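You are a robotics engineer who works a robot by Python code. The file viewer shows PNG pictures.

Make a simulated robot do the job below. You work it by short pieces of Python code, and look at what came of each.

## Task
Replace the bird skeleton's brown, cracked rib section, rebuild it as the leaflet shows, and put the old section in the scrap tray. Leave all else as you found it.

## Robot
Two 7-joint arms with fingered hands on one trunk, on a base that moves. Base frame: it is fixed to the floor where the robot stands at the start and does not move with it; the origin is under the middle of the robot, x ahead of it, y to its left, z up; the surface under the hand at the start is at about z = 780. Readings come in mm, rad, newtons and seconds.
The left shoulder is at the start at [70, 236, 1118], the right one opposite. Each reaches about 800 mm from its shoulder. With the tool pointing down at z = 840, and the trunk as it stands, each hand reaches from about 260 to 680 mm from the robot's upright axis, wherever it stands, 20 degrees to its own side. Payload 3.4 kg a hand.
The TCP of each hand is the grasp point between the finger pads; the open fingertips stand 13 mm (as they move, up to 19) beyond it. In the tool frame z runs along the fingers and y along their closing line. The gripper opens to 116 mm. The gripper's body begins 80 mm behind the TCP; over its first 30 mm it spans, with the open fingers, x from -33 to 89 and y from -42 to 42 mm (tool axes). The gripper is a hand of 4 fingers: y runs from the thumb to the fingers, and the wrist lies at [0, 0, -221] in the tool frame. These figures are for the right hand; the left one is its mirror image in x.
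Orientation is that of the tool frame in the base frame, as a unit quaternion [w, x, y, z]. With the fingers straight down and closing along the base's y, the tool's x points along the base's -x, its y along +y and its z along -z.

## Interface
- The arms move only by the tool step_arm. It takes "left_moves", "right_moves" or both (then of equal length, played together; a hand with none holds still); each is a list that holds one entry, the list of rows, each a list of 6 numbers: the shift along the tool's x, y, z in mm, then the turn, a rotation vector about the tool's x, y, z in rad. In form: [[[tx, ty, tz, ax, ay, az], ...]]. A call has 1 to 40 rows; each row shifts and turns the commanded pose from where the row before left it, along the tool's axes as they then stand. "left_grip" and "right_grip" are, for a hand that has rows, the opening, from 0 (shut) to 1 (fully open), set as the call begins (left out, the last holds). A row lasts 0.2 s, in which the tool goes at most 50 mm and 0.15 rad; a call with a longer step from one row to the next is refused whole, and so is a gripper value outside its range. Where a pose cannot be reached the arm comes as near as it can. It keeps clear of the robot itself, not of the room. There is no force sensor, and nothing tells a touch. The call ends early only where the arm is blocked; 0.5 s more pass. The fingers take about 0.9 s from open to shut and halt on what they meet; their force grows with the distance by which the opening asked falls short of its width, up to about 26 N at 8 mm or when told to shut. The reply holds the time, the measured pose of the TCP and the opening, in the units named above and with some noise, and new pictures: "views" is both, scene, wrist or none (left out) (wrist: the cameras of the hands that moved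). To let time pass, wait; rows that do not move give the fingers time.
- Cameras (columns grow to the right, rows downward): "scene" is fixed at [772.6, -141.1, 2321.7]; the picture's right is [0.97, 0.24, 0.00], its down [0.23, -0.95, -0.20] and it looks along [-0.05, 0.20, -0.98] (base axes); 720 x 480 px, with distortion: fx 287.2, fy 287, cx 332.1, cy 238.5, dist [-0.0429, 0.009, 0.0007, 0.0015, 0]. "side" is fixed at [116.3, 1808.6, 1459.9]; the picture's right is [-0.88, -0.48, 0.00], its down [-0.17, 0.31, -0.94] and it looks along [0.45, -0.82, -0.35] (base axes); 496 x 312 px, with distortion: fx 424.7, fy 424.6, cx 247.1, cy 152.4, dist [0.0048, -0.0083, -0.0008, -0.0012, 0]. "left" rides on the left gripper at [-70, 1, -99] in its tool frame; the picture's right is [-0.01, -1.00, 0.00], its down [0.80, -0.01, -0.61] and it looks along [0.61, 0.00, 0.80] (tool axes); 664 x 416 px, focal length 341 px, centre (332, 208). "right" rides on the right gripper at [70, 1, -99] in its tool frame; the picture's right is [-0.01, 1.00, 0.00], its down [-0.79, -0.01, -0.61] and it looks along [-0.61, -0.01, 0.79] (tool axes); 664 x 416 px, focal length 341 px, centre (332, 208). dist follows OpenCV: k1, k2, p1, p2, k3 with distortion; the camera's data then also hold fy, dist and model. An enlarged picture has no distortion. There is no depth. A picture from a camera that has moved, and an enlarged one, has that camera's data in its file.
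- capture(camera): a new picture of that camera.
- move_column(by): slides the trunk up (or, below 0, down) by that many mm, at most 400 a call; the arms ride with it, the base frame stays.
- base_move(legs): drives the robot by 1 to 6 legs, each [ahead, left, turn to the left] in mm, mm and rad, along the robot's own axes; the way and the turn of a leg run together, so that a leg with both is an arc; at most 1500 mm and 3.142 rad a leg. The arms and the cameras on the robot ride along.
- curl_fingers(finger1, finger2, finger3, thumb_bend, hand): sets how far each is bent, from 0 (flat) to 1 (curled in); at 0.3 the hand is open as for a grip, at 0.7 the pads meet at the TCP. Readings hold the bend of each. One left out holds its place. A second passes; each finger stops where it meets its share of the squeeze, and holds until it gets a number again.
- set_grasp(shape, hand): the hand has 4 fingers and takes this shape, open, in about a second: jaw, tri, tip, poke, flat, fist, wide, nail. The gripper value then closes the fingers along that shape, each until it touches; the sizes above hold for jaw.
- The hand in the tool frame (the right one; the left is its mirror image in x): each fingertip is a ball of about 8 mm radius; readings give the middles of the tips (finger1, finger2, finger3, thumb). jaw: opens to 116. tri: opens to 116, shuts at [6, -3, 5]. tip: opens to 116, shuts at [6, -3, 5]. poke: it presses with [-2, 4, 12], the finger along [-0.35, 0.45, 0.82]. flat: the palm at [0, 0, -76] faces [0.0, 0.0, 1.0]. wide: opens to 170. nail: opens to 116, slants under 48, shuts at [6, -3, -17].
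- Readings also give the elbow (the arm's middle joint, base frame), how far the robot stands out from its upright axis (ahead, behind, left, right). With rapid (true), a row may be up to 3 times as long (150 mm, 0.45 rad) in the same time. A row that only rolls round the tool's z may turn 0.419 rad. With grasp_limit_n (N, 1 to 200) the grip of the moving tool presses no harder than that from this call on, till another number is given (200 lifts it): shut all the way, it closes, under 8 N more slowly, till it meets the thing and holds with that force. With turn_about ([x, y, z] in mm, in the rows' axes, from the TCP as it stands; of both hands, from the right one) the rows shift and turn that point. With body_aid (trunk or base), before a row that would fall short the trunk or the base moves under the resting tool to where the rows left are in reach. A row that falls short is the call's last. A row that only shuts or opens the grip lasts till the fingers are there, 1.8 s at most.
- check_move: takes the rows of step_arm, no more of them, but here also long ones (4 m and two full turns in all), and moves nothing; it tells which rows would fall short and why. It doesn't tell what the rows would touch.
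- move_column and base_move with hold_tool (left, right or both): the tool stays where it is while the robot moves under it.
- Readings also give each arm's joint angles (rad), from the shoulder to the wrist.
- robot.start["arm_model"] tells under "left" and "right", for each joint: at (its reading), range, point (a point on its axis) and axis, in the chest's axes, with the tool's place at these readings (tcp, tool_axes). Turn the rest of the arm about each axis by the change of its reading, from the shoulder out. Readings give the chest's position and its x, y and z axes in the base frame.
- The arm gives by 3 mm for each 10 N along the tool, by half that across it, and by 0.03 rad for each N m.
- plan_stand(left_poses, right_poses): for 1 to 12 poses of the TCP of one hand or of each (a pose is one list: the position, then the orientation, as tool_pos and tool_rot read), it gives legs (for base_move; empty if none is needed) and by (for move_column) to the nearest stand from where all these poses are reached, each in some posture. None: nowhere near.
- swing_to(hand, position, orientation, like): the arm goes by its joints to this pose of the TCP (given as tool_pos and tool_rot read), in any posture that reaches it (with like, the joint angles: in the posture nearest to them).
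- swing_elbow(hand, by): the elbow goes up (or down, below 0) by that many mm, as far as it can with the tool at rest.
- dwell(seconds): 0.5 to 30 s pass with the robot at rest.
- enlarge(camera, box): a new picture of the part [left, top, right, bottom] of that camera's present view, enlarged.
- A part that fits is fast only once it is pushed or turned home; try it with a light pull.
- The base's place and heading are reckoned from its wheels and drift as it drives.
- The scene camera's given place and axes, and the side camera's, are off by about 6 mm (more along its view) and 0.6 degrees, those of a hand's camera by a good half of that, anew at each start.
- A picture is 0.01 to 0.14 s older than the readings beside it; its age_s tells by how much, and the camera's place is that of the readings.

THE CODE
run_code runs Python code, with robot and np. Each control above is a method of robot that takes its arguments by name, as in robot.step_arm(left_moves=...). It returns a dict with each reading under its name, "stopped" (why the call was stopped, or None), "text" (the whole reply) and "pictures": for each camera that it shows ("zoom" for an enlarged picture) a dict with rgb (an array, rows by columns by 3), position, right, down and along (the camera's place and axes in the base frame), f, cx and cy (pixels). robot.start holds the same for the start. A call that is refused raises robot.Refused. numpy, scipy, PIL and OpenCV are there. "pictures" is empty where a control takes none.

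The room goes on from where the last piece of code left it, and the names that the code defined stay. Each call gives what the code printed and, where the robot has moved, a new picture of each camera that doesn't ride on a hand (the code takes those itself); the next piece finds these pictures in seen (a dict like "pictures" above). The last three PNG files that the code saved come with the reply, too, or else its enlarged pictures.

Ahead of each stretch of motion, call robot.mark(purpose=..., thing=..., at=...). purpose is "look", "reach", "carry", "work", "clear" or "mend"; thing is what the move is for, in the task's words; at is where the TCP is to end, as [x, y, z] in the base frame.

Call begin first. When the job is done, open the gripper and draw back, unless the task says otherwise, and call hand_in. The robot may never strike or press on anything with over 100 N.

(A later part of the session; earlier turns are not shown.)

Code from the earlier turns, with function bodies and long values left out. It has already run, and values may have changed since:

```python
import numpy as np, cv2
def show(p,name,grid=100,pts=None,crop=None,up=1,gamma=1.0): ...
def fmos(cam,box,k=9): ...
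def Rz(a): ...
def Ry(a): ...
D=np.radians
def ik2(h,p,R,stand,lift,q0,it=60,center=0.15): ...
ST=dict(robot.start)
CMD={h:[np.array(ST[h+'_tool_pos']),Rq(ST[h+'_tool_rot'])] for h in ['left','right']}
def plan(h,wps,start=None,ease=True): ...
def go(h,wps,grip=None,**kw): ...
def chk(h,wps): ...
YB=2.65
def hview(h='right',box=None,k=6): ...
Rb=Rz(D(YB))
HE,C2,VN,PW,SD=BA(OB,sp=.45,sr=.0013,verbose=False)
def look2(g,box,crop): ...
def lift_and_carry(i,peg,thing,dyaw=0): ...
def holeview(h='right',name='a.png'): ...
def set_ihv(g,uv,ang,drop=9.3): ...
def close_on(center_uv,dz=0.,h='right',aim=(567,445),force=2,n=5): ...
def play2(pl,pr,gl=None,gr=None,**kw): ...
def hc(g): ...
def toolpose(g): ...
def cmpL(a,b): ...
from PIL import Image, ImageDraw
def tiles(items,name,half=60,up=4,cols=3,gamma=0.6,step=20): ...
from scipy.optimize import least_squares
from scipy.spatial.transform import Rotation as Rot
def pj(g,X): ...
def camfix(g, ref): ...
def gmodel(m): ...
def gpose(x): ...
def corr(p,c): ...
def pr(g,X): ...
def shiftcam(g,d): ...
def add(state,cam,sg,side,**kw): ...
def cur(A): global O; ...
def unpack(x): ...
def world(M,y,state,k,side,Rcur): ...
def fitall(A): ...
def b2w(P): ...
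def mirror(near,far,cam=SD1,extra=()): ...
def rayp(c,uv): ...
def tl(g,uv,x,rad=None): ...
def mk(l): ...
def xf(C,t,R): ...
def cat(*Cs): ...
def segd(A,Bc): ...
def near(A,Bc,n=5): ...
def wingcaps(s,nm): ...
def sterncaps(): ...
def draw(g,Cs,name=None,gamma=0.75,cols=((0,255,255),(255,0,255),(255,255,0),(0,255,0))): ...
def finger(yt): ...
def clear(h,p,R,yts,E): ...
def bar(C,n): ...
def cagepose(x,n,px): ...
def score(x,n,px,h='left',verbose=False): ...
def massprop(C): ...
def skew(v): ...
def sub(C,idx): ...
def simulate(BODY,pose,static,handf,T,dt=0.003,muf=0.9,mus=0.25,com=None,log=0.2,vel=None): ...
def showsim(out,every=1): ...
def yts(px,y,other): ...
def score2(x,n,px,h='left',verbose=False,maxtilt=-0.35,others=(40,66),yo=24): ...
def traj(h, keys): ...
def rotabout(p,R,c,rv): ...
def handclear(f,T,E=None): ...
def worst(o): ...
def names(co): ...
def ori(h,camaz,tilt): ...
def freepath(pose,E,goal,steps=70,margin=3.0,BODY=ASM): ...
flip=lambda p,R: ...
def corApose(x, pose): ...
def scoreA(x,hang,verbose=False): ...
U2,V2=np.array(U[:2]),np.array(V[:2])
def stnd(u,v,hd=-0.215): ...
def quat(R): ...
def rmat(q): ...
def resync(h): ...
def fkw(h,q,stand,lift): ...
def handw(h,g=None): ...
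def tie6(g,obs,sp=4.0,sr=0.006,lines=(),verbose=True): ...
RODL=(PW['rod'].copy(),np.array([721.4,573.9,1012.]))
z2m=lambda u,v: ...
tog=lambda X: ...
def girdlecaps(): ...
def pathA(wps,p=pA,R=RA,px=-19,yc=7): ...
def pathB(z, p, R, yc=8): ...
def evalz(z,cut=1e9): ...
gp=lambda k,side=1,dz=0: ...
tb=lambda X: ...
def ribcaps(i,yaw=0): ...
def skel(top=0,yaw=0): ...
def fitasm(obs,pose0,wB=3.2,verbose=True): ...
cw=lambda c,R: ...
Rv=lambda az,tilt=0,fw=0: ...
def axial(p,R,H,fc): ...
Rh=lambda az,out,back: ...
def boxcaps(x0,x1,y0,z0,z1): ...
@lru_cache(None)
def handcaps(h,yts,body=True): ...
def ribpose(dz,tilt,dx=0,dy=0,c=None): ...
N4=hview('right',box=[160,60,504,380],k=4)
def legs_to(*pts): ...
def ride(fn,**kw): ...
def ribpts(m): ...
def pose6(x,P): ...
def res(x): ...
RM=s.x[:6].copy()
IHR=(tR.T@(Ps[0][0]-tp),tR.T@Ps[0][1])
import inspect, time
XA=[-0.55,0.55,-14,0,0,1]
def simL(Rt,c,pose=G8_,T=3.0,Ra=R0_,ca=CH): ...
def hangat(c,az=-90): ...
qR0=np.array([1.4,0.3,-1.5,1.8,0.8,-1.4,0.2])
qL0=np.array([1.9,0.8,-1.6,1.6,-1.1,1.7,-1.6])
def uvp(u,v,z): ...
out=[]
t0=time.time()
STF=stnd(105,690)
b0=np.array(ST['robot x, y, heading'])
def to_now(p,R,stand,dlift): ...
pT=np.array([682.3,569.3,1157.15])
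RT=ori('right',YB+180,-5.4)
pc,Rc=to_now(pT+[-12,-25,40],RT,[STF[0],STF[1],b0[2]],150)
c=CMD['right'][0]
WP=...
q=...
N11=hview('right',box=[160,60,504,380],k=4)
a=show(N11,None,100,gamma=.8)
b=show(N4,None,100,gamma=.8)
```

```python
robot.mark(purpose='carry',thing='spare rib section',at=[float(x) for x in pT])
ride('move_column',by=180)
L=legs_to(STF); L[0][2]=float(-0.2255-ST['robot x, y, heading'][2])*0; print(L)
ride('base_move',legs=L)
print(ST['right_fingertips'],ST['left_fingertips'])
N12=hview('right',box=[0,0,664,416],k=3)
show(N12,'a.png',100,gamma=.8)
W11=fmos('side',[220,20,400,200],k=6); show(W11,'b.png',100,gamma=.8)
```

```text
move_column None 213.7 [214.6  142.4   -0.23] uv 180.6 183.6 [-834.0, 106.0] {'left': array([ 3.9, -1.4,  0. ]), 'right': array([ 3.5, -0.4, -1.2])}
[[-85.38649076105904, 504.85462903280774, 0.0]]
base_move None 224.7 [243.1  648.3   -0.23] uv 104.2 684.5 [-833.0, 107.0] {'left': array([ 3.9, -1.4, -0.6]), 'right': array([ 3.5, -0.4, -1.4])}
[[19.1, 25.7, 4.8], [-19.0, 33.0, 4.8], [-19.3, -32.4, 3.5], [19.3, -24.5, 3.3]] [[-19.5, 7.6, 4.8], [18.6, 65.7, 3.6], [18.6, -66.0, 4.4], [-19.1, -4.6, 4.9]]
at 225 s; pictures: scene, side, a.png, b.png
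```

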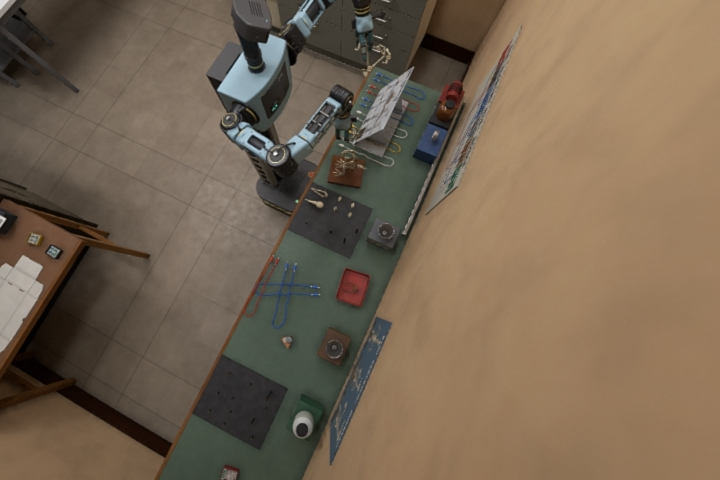

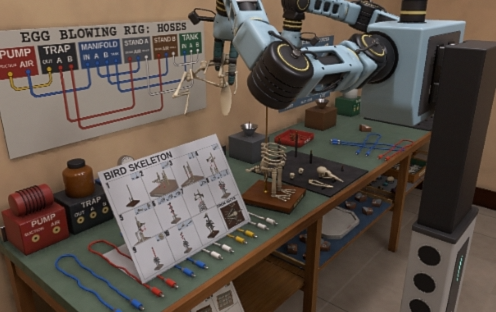

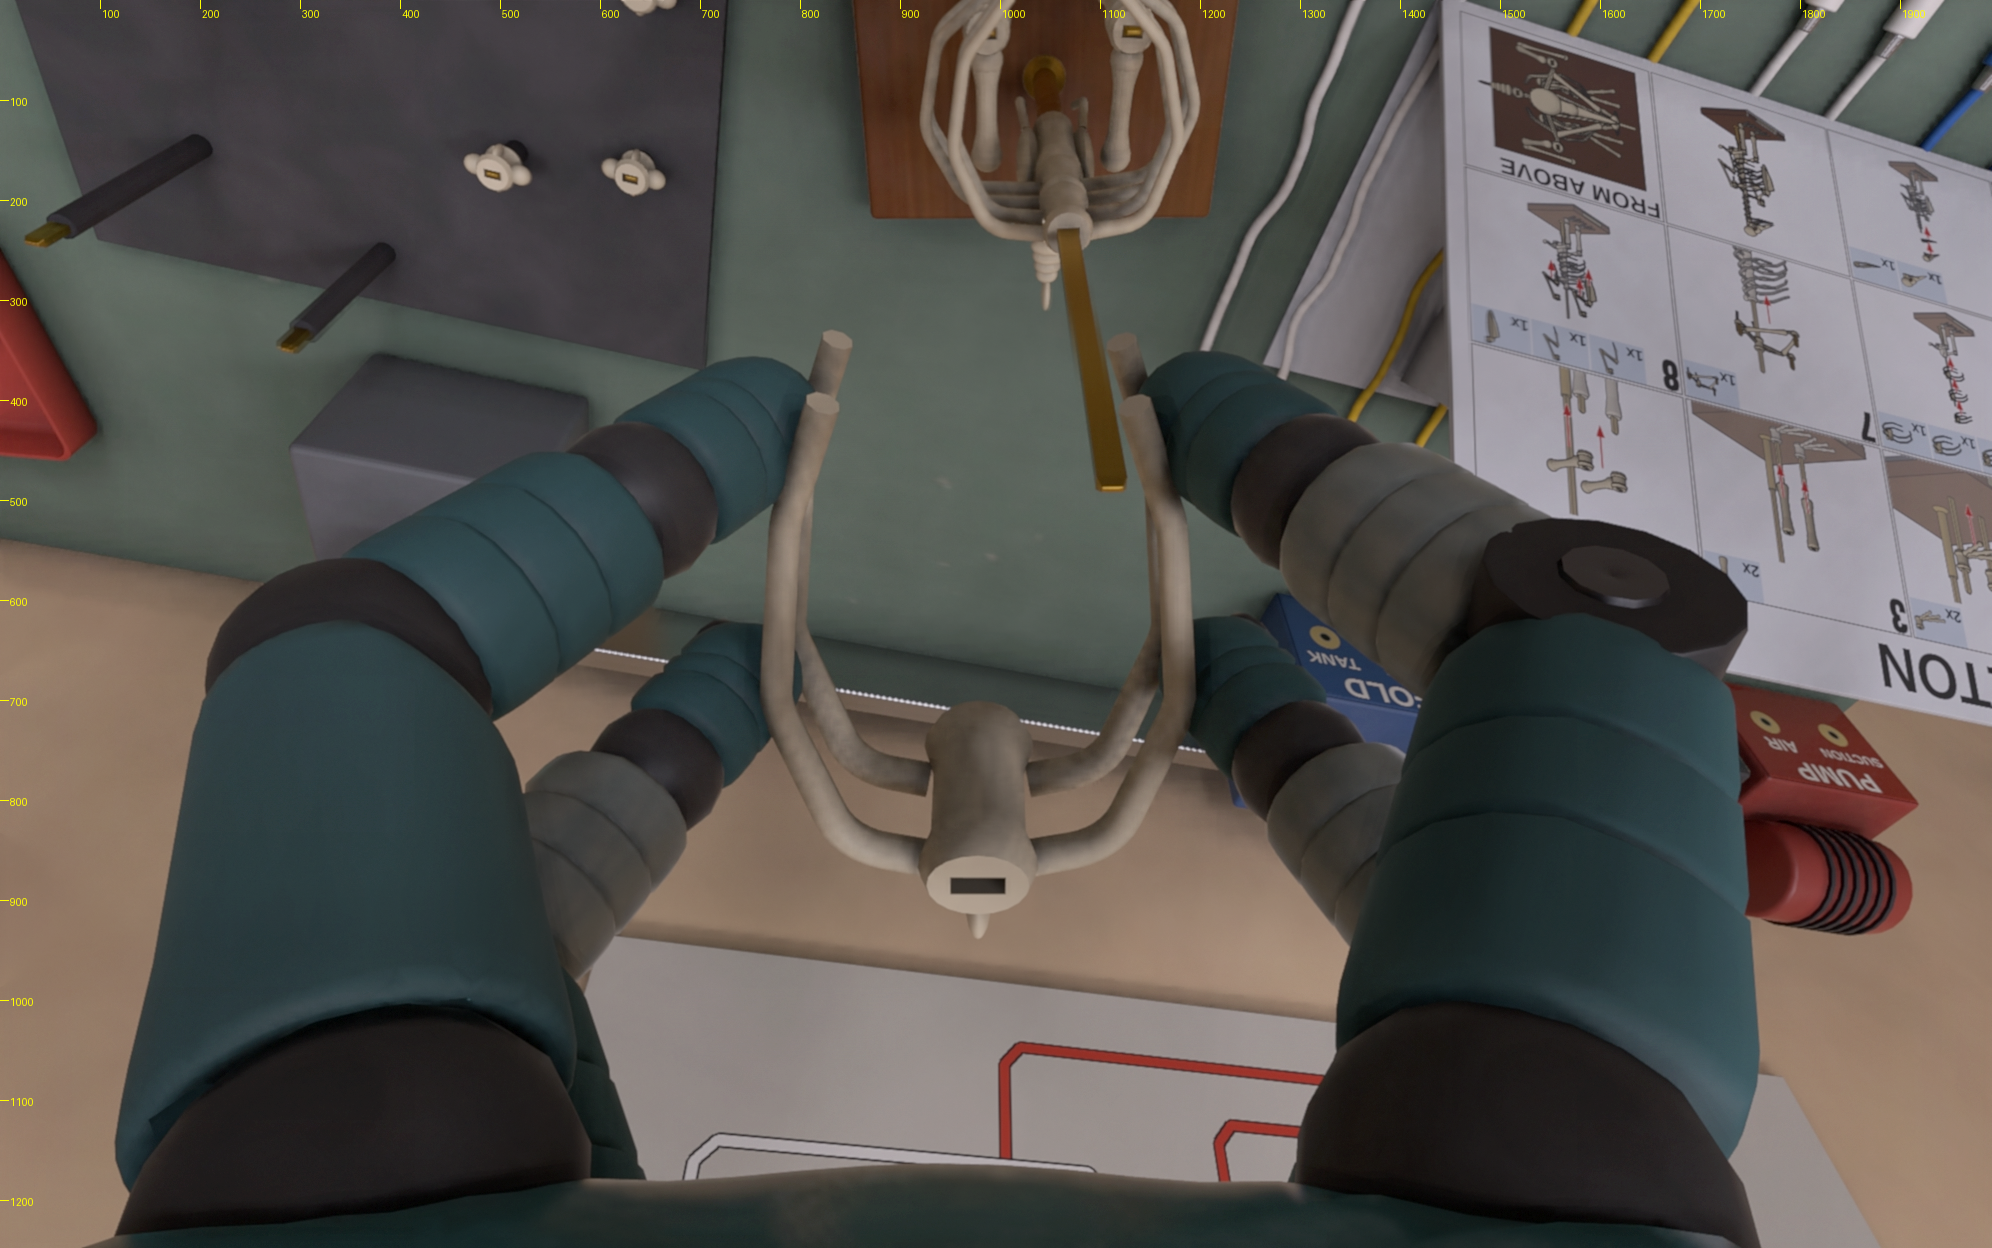

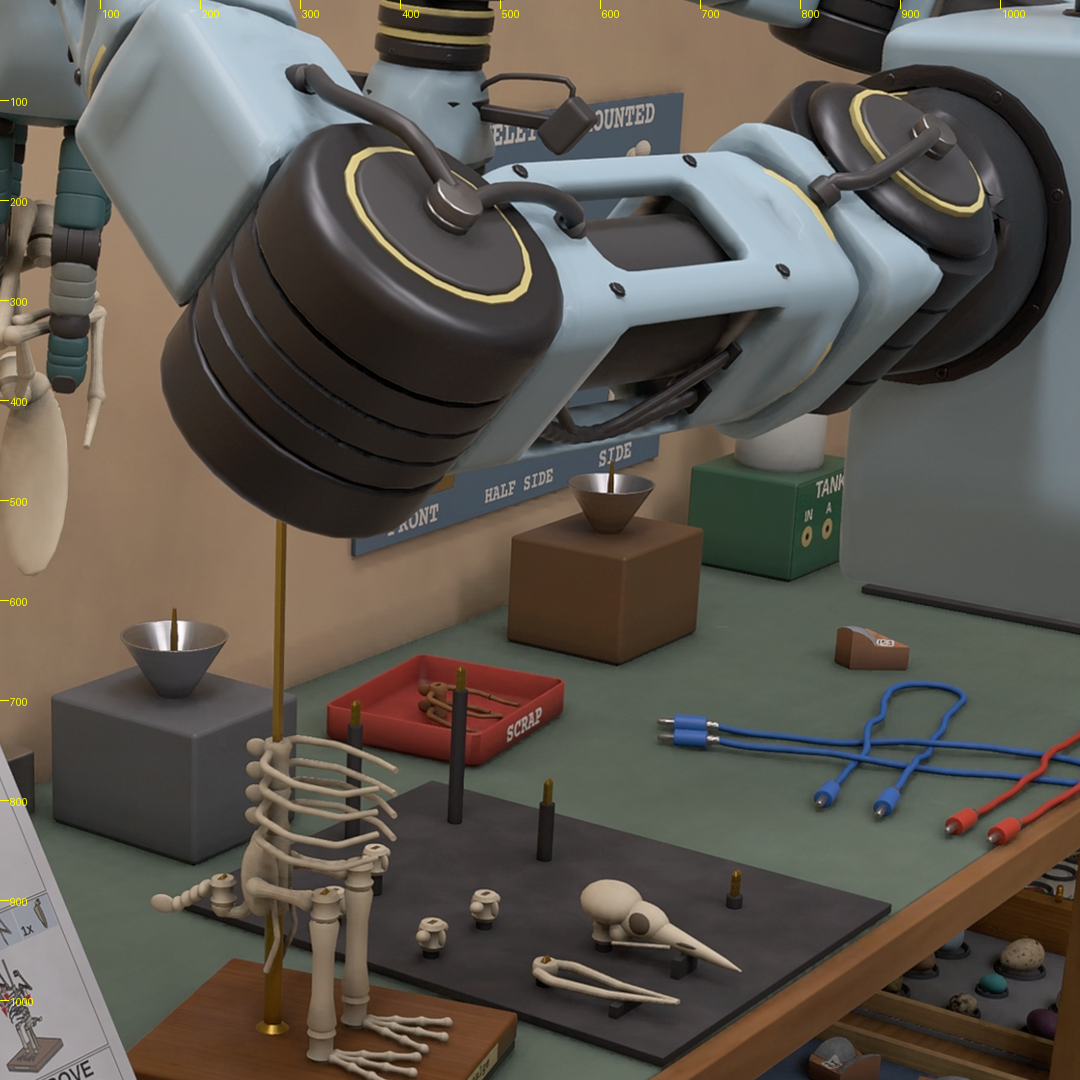

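```python
c=hc(N12)
print({k:pj(c,v).round() for k,v in PW.items()})
tiles([(N12,1111,480,'rod'),(N12,630,179,'a'),(N12,492,175,'b'),(N12,1068,231,'hub'),(N12,978,886,'hole'),(N12,978,730,'hubbot')],'a.png',half=50,up=6,step=10)
print(RODL)
```

```text
{'stern': array([1124.,  -23.]), 'wingL': array([1323.,  252.]), 'wingR': array([899., 258.]), 'beak': array([1191.,  -22.]), 'kneeR': array([1012.,   35.]), 'P1': array([ 641., -244.]), 'P2': array([ 441., -304.]), 'P3': array([661.,  -1.]), 'P4': array([510., -40.]), 'P6': array([518., 182.]), 'P7': array([  34., -539.]), 'P8': array([142., -11.]), 'P5': array([654., 183.]), 'rod': array([1144.,  487.]), 'P9': array([295., 359.]), 'P10': array([ 73., 257.])}
(array([ 722.17,  573.91, 1128.8 ]), array([ 721.4,  573.9, 1012. ]))
at 225 s; pictures: a.png
```

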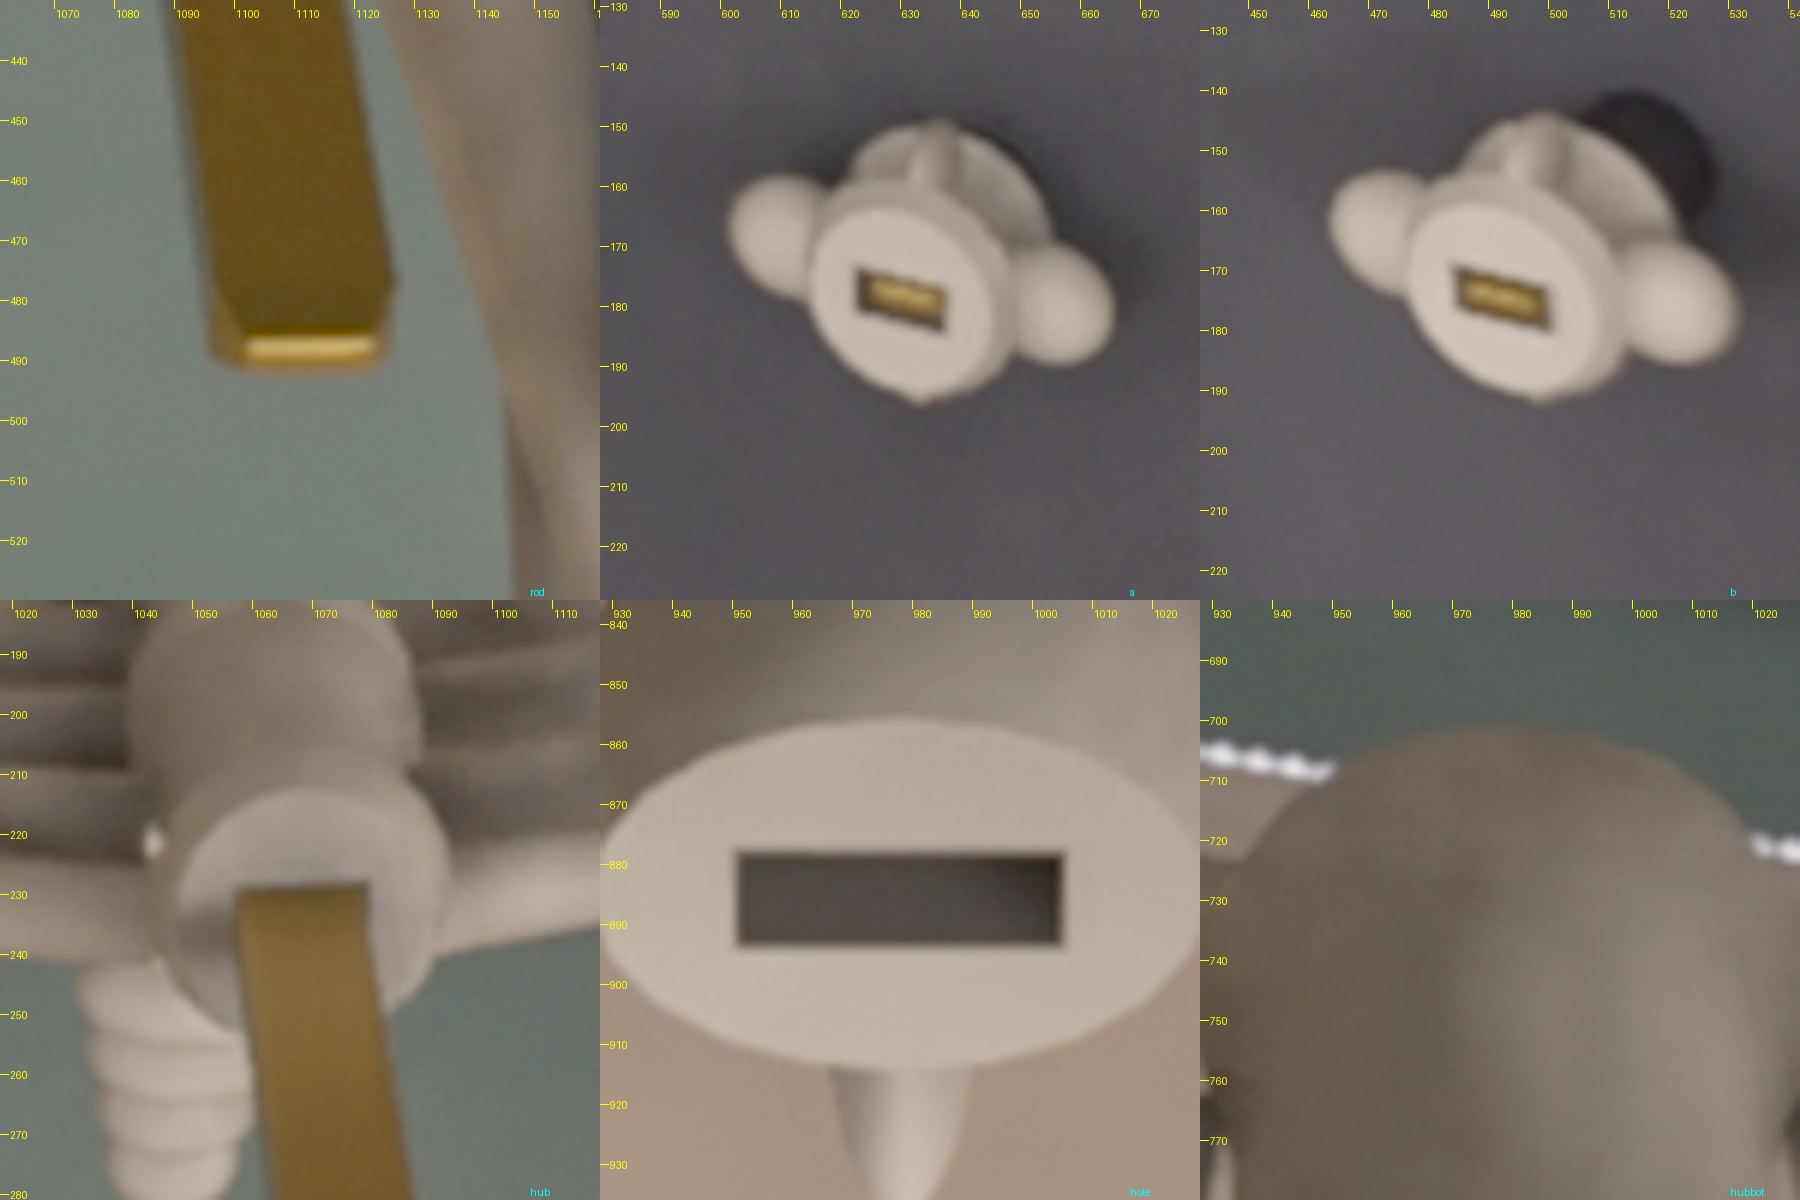

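```python
cam12,(pt12,Rt12)=tie6(N12,[('rod',1112.5,487.5),('P5',630.5,178.3),('P6',492.5,174.5)],sp=10,sr=0.02,lines=[(RODL,1068.5,233)])
print(np.degrees(Rot.from_matrix(Rt12@N12['cR'].T).as_rotvec()))
N13=hview('right',box=[160,60,504,380],k=4)
def ribtiles(g,name,c=None):
    c=c or dict(um=(455,297),up=(875,299),lm=(476,213),lp=(856,217),h=(664,941),sp=(665,1000))
    tiles([(g,u,v,k) for k,(u,v) in c.items()],name,half=50,up=6,step=10)
ribtiles(N13,'a.png'); ribtiles(N4,'b.png',dict(um=(448,288),up=(870,286),lm=(470,203),lp=(853,200),h=(670,930),sp=(671,990)))
```

```text
tie [ 1.   5.2 -0.8] [0.24 0.08 0.87] res [-1.1  0.2  0.5 -0.5  0.1  0.2  0.4  0.1  0.5 -0.5  1.4  0.5  0.8] tool [ 670.6  542.5 1225.6] tool-cmd [ 3.5  5.3 -1.6]
[0.4  0.03 0.66]
at 225 s; pictures: a.png, b.png
```

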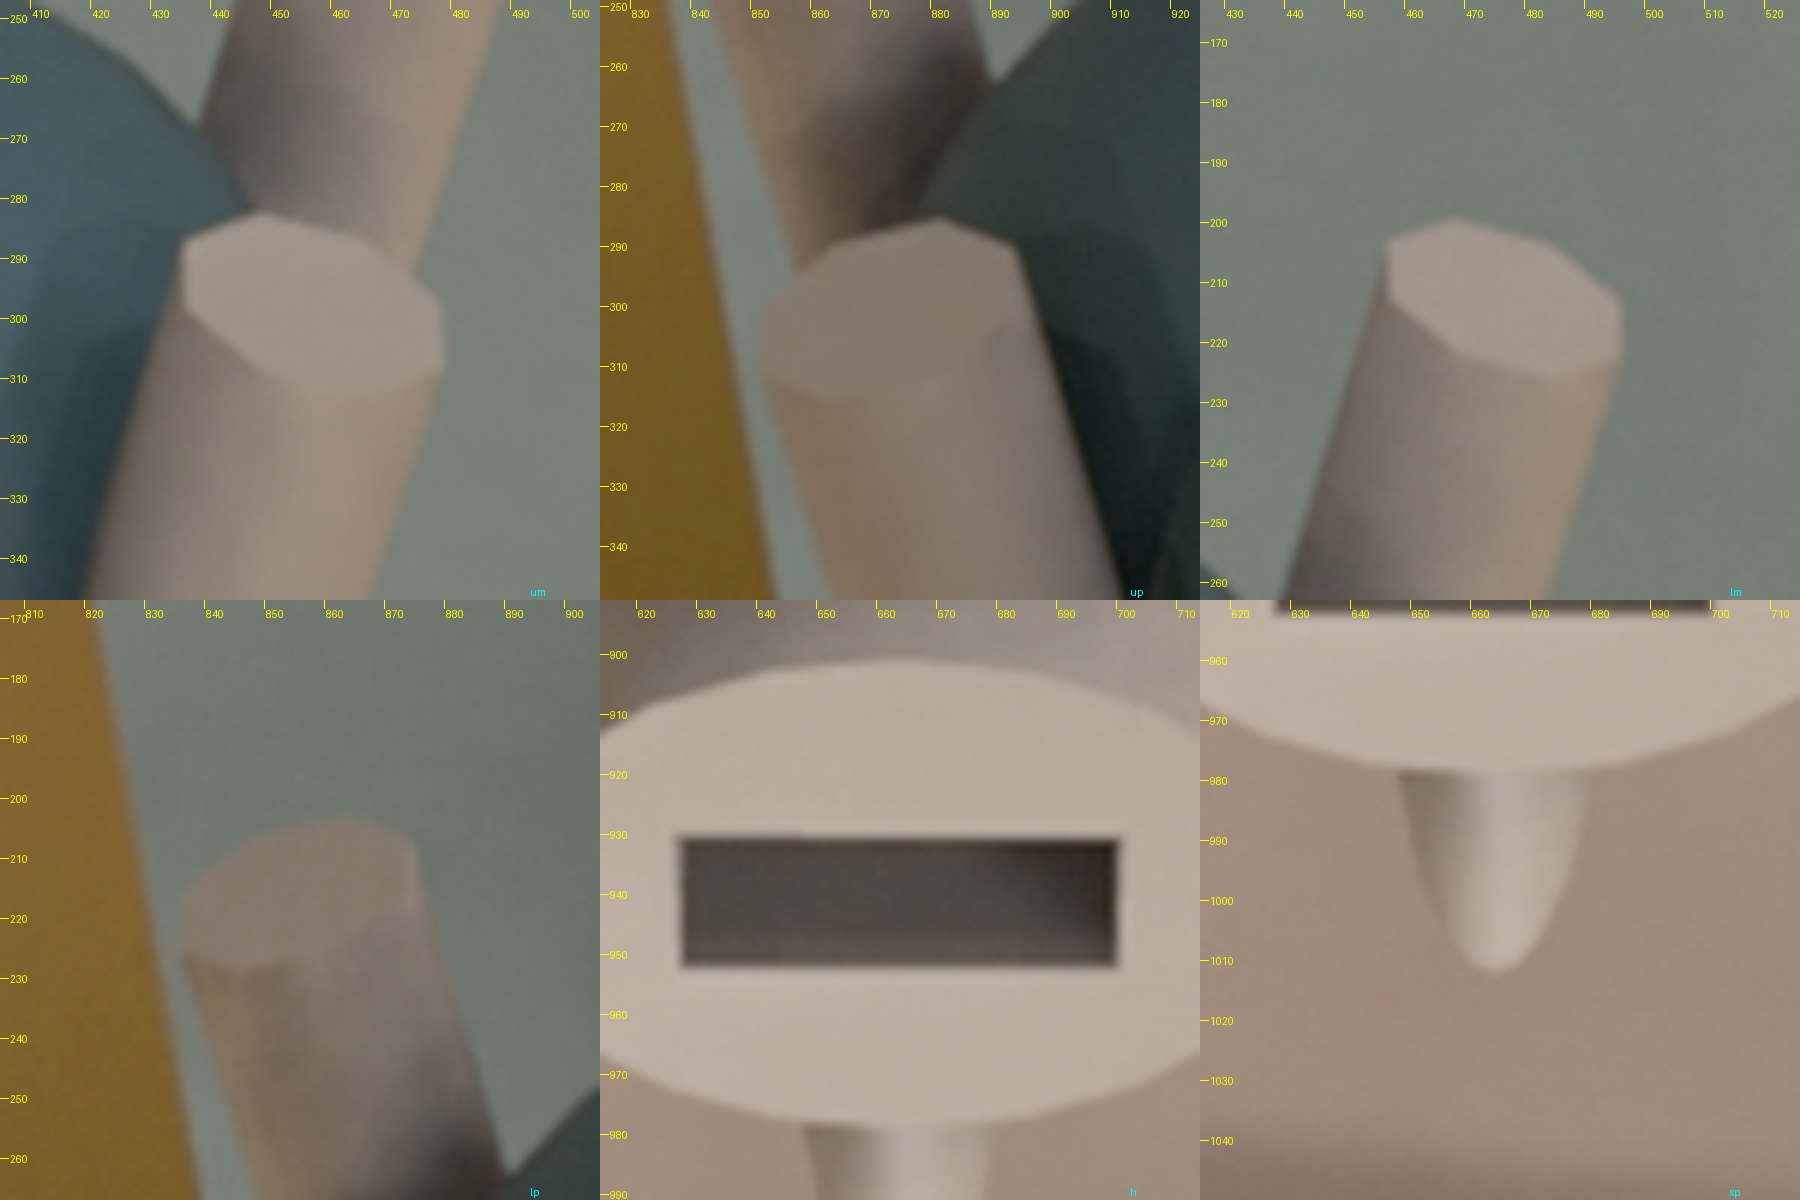

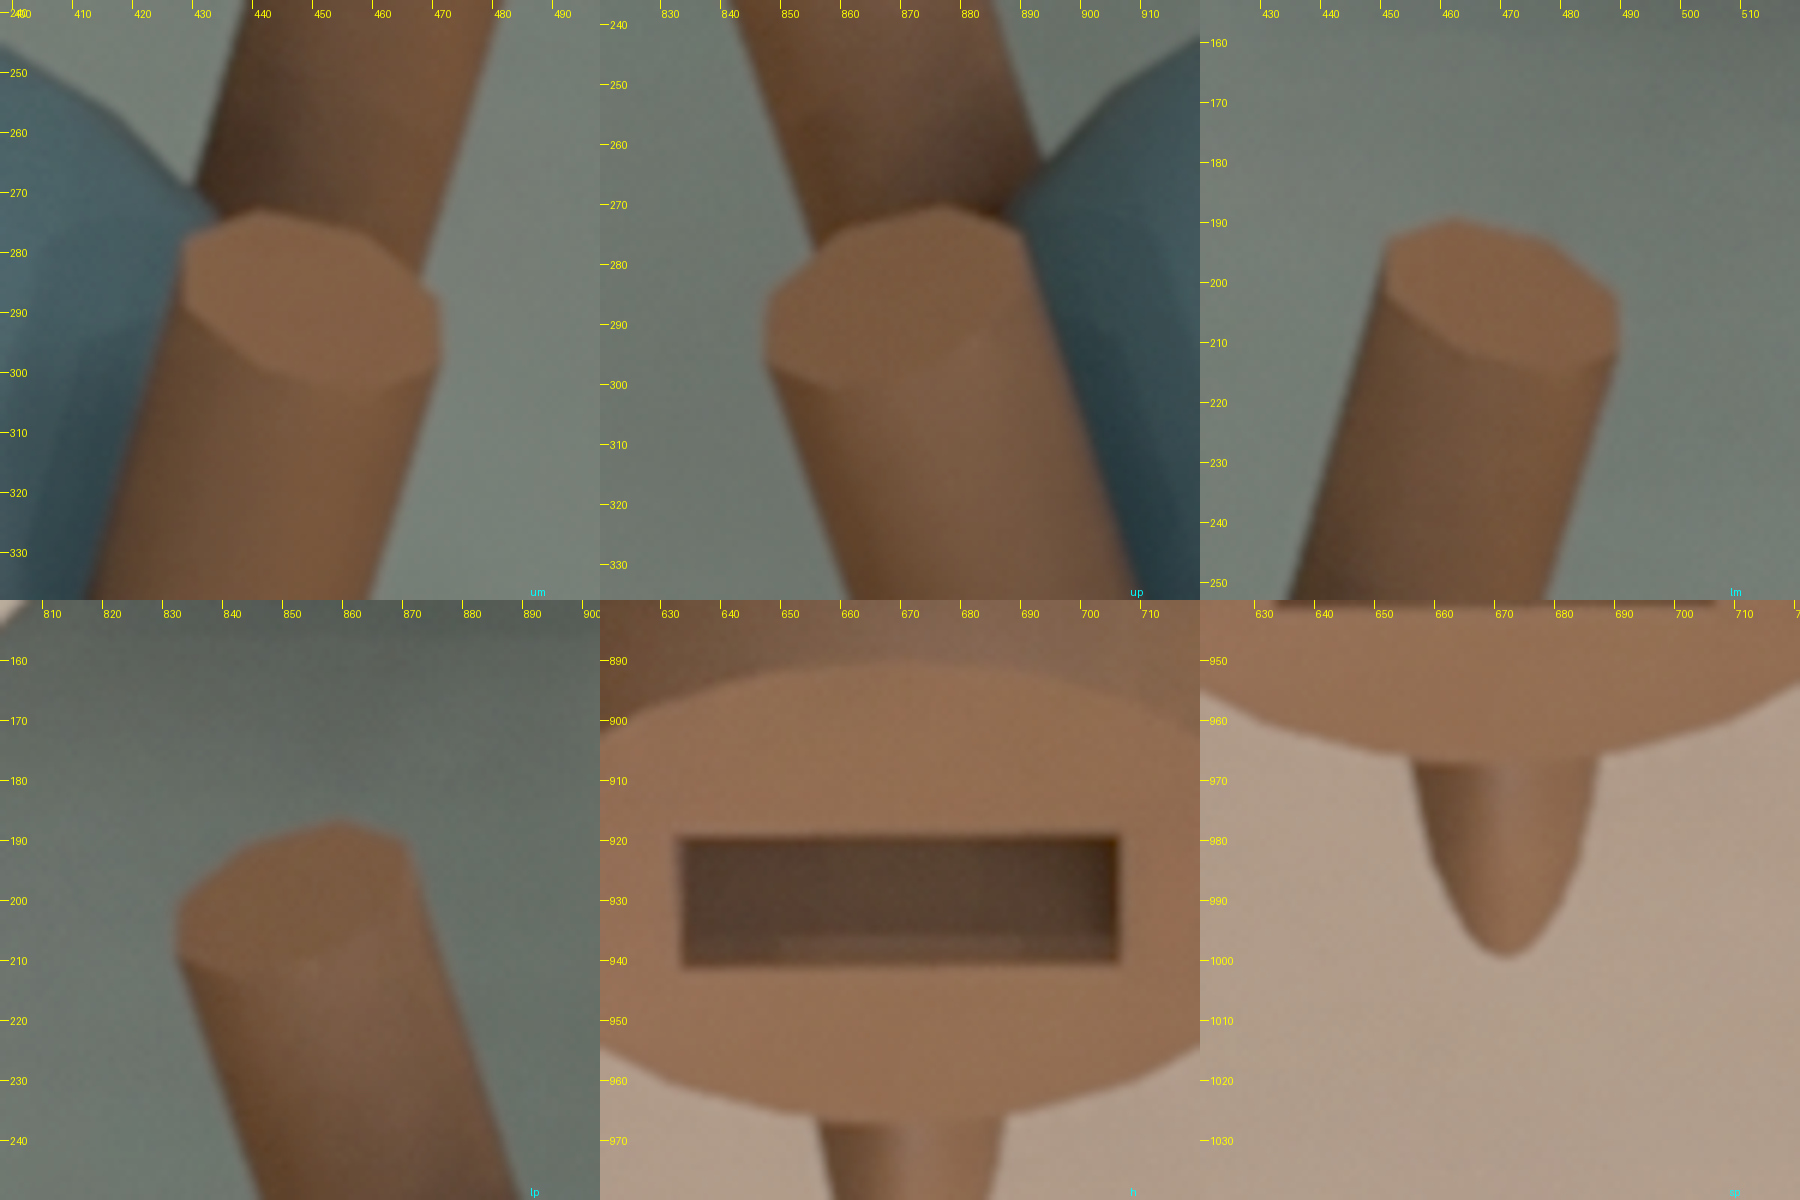

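```python
def fitrib(g,obs,IH0=IHR,cam=None,tp=None):
    c=cam or hc(g); p,R=tp or toolpose(g); M=ribpts(RM)
    def res(x):
        t=IH0[0]+x[:3]; Q=Rot.from_rotvec(x[3:]).as_matrix()@IH0[1]
        return np.concatenate([pj(c,p+R@(t+Q@np.array(M[k],float)))-uv for k,uv in obs.items()])
    s=least_squares(res,np.zeros(6),x_scale='jac'); print('res',s.fun.round(1),'d',s.x[:3].round(2),np.degrees(s.x[3:]).round(2))
    return IH0[0]+s.x[:3],Rot.from_rotvec(s.x[3:]).as_matrix()@IH0[1]
I4=fitrib(N4,dict(um=(450,287.7),up=(869,285.5),lm=(470.7,202),lp=(851.3,200),h1=(633,919),h2=(706.5,919),h3=(706.5,941),h4=(633.5,941.3)))
I13=fitrib(N13,dict(um=(457.2,298),up=(873,300.7),lm=(476.7,212.7),lp=(855.2,216),h1=(627,930.5),h2=(700.5,930.5),h3=(700.3,952),h4=(627.4,952.2)))
print(I4,I13)
# where the old section stood relative to the rod in N4
c4=hc(N4); p4,R4=toolpose(N4); hb=p4+R4@(I4[0]+I4[1]@[0,0,-28.3]); d=rayp(c4,(667,651)); 
print('N4 hub bottom',hb,'up',(R4@I4[1])[:,2],'rod tip on ray at 1128.8',c4['position']+d*(1128.8-c4['position'][2])/d[2])
Ww=Rt12@I13[1]; print('now up',Ww[:,2],'yaw',np.degrees(np.arctan2(Ww[1,0],Ww[0,0])))
```

```text
res [ 0.4  0.3 -0.5 -0.1 -0.1  0.   0.4 -0.2 -1.1  0.1  0.8 -0.4  0.5  0.  -0.4  0.2] d [-0.03 -0.04 -0.02] [-0.17 -0.1   0.  ]
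res [ 0.1 -0.1 -0.1  0.2 -0.2  0.1  0.1 -0.1 -0.8 -0.5  1.  -0.5  0.4  0.5 -0.5  0.3] d [-1.   -0.67 -0.65] [ 0.08 -0.65  0.94]
(array([-40.6 ,   0.21, -10.13]), array([[-1.  , -0.01, -0.09],
       [-0.01,  1.  ,  0.  ],
       [ 0.09,  0.  , -1.  ]])) (array([-41.57,  -0.41, -10.76]), array([[-1.  , -0.02, -0.08],
       [-0.02,  1.  ,  0.  ],
       [ 0.08,  0.01, -1.  ]]))
N4 hub bottom [ 722.74  572.84 1140.85] up [0.04 0.   1.  ] rod tip on ray at 1128.8 [ 722.35  572.27 1128.8 ]
now up [-0.01 -0.    1.  ] yaw 1.8312054901863755
at 225 s; pictures: none, as the robot has not moved
```

```python
DH=D(0.75)
def tocmd(h,true_now,p,R):
    Q=Rz(-DH); return CMD[h][0]+Q@(np.array(p)-true_now[0]), Q@(R@true_now[1].T)@Q.T@CMD[h][1]
RRod=Ry(0.0066)@Rb
def ribpose(IH,gap,Rw=RRod):
    hubtop=PW['rod']+Rw@[0,0,gap+28.3]; R=Rw@IH[1].T; return hubtop-R@IH[0],R
pt,Rt_=ribpose(I13,5); p,R=tocmd('right',(pt12,Rt12),pt,Rt_); print(pt,p,R)
robot.mark(purpose='carry',thing='spare rib section',at=[float(x) for x in p])
go('right',[(p+[0,0,22],R,22,20),(p,R,10)])
N14=hview('right',box=[160,60,504,380],k=4)
show(N14,'a.png',100,gamma=.8)
ribtiles(N14,'b.png',dict(um=(455,297),up=(875,299),lm=(476,213),lp=(856,217),h=(664,941),tip=(665,690)))
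```

```text
[ 681.84  571.58 1148.19] [ 678.71  566.14 1149.75] [[-1.   -0.06  0.08]
 [-0.06  1.    0.  ]
 [-0.08 -0.   -1.  ]]
right t 226.7 pos [ 681.6  564.1 1148.3] off [ 2.89 -2.04 -1.45] rot(mrad) [-1.32 -5.01 -3.67] gap 38.8 q [1.682, 0.26, -1.557, 1.634, 1.606, -1.569, -0.482]
at 227 s; pictures: scene, side, a.png, b.png
```

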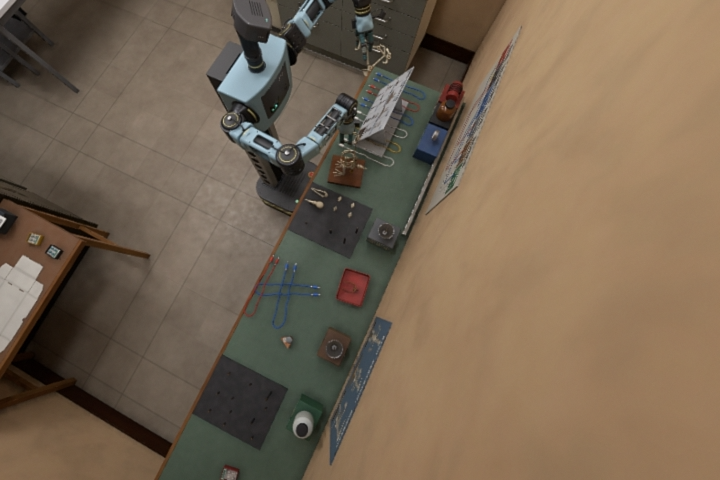

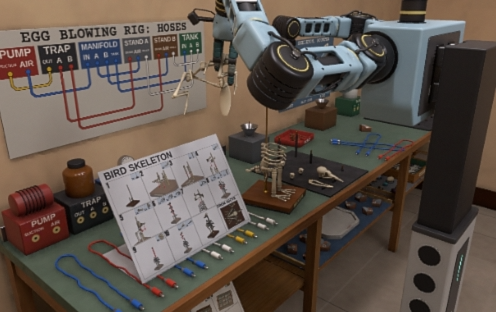

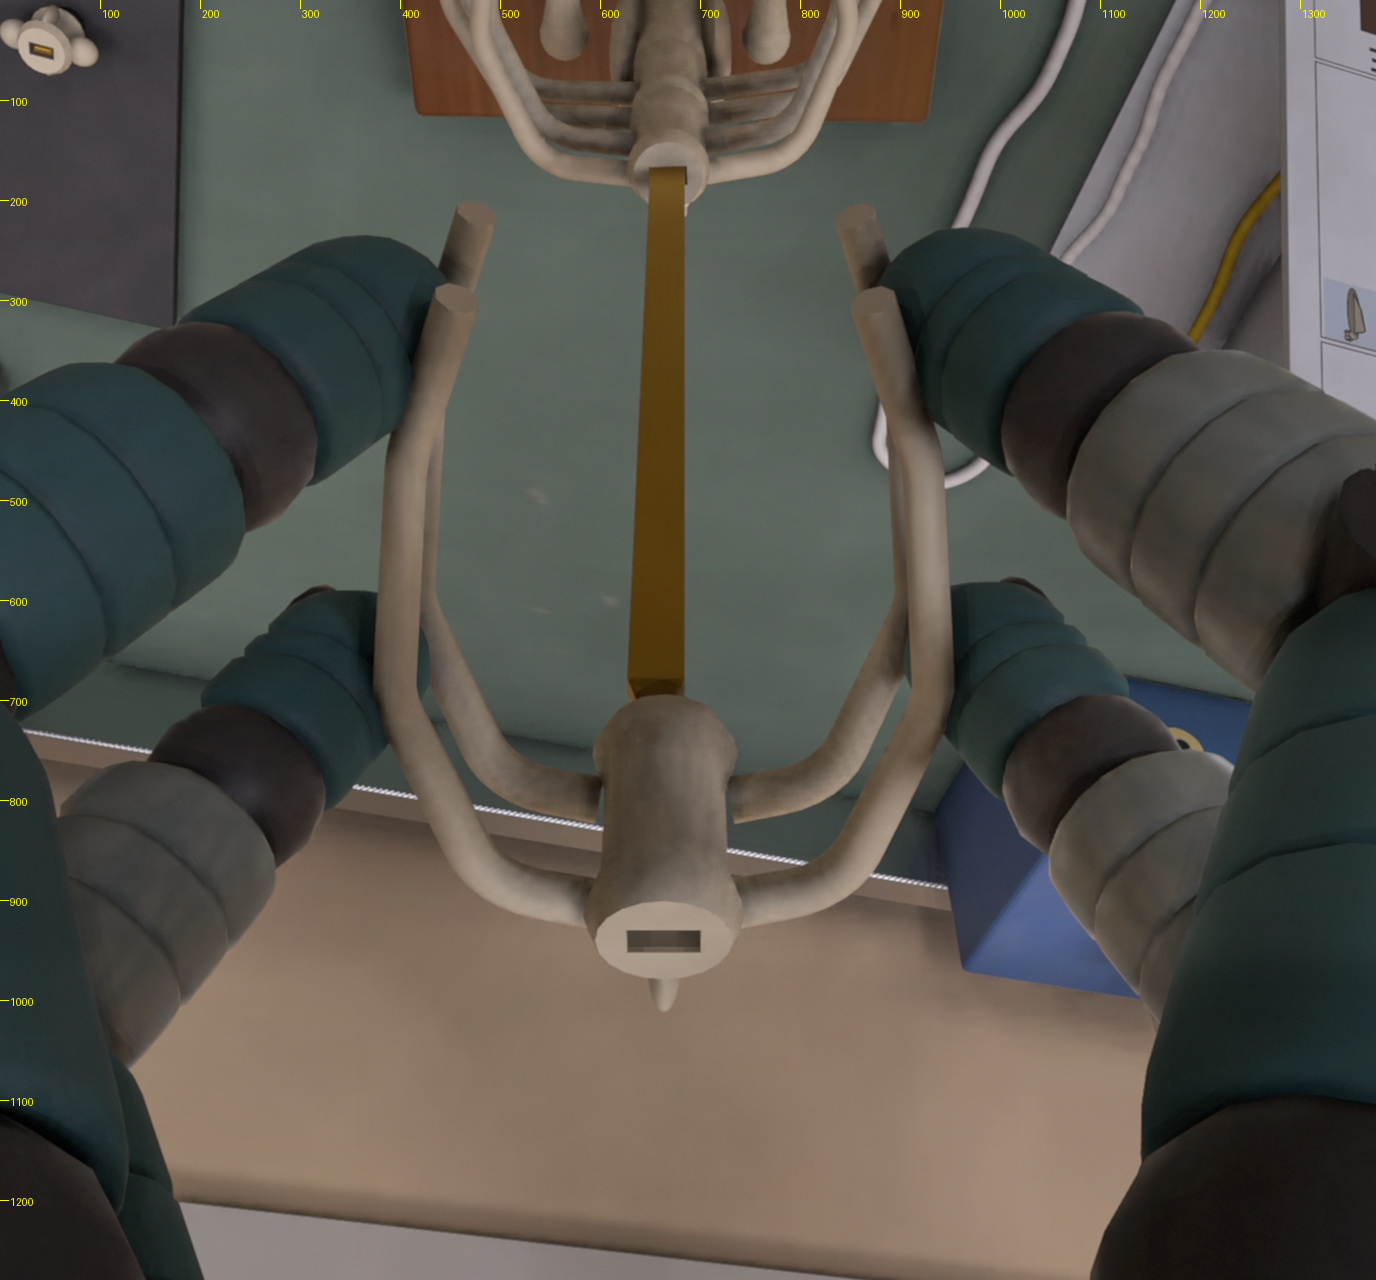

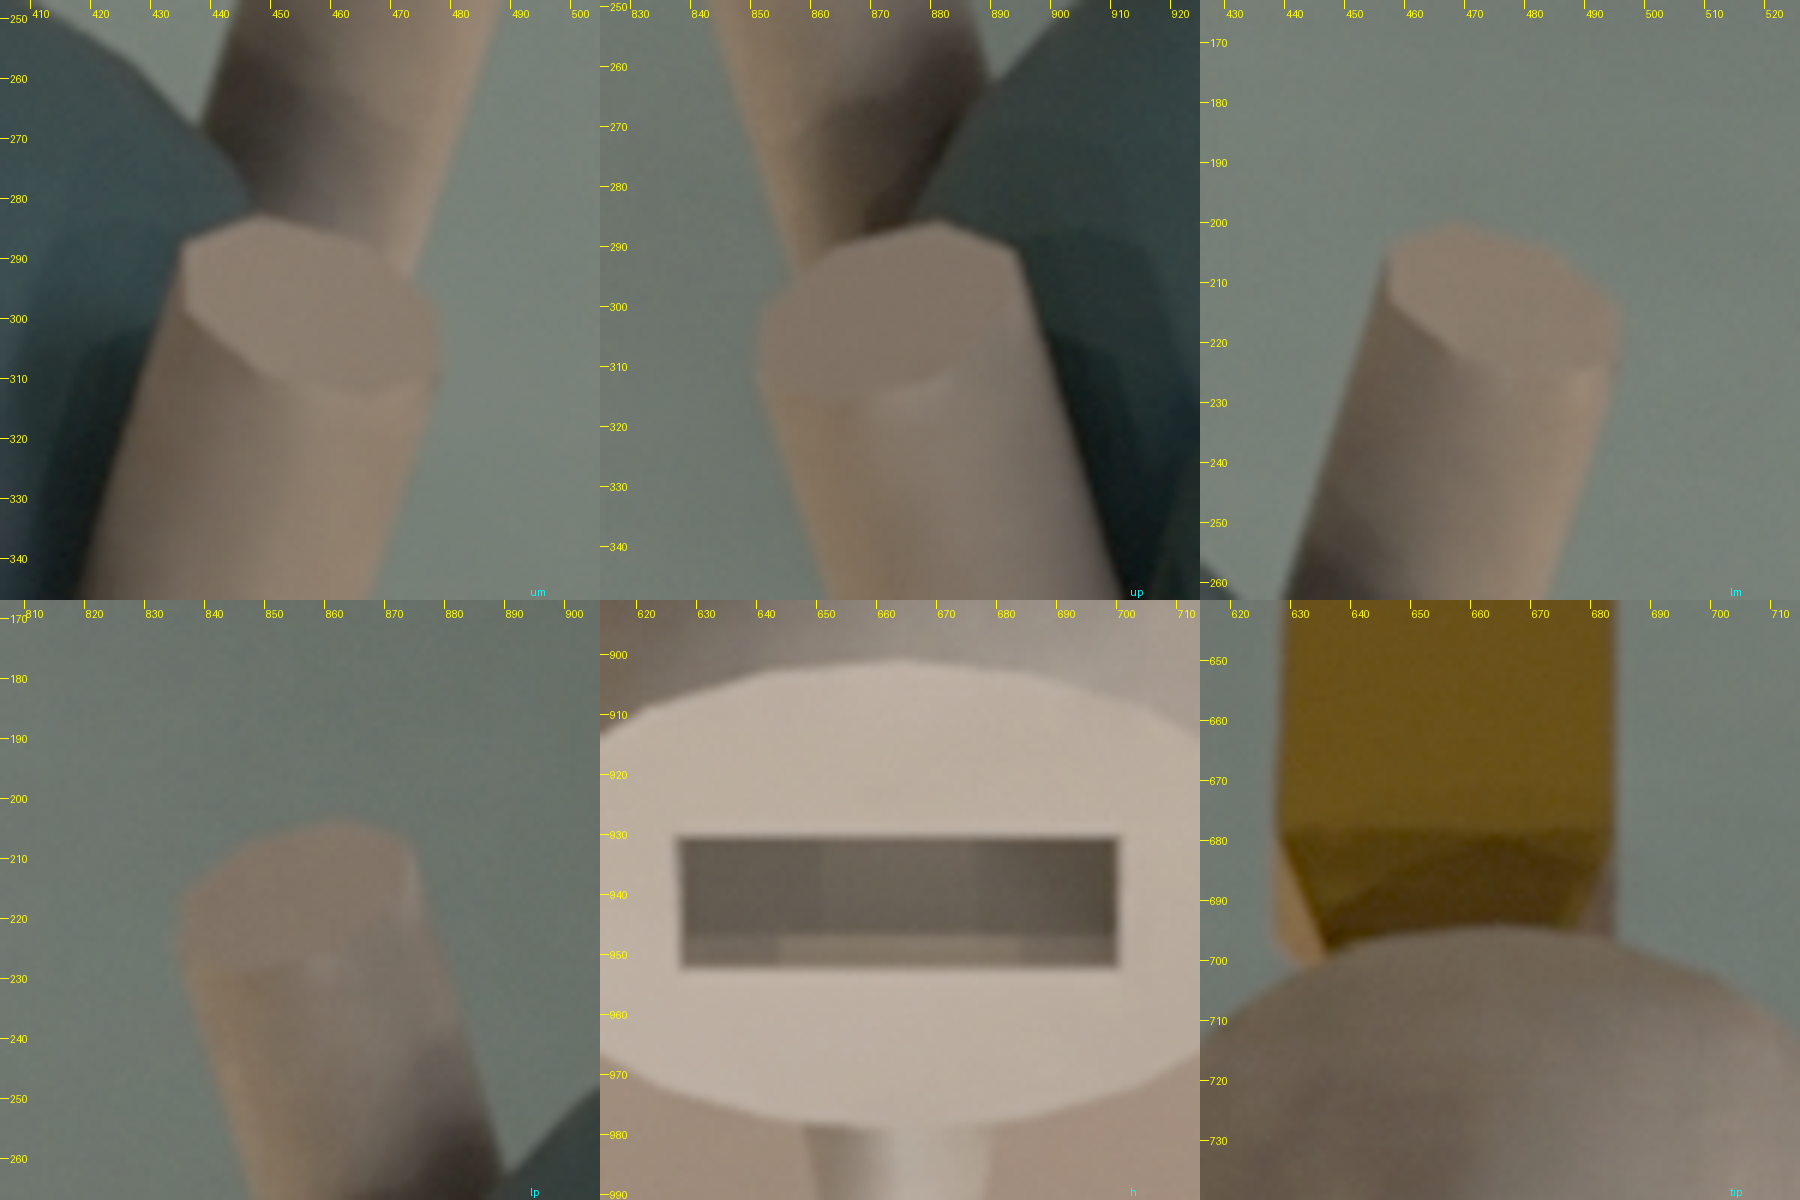

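```python
tiles([(N4,667,640,'N4'),(N14,660,685,'N14'),(N14,42,50,'P5'),(N4,675,175,'hub4'),(N14,668,175,'hub14'),(N4,63,85,'P5_4')],'a.png',half=50,up=6,step=10)
```

```text
at 227 s; pictures: a.png
```

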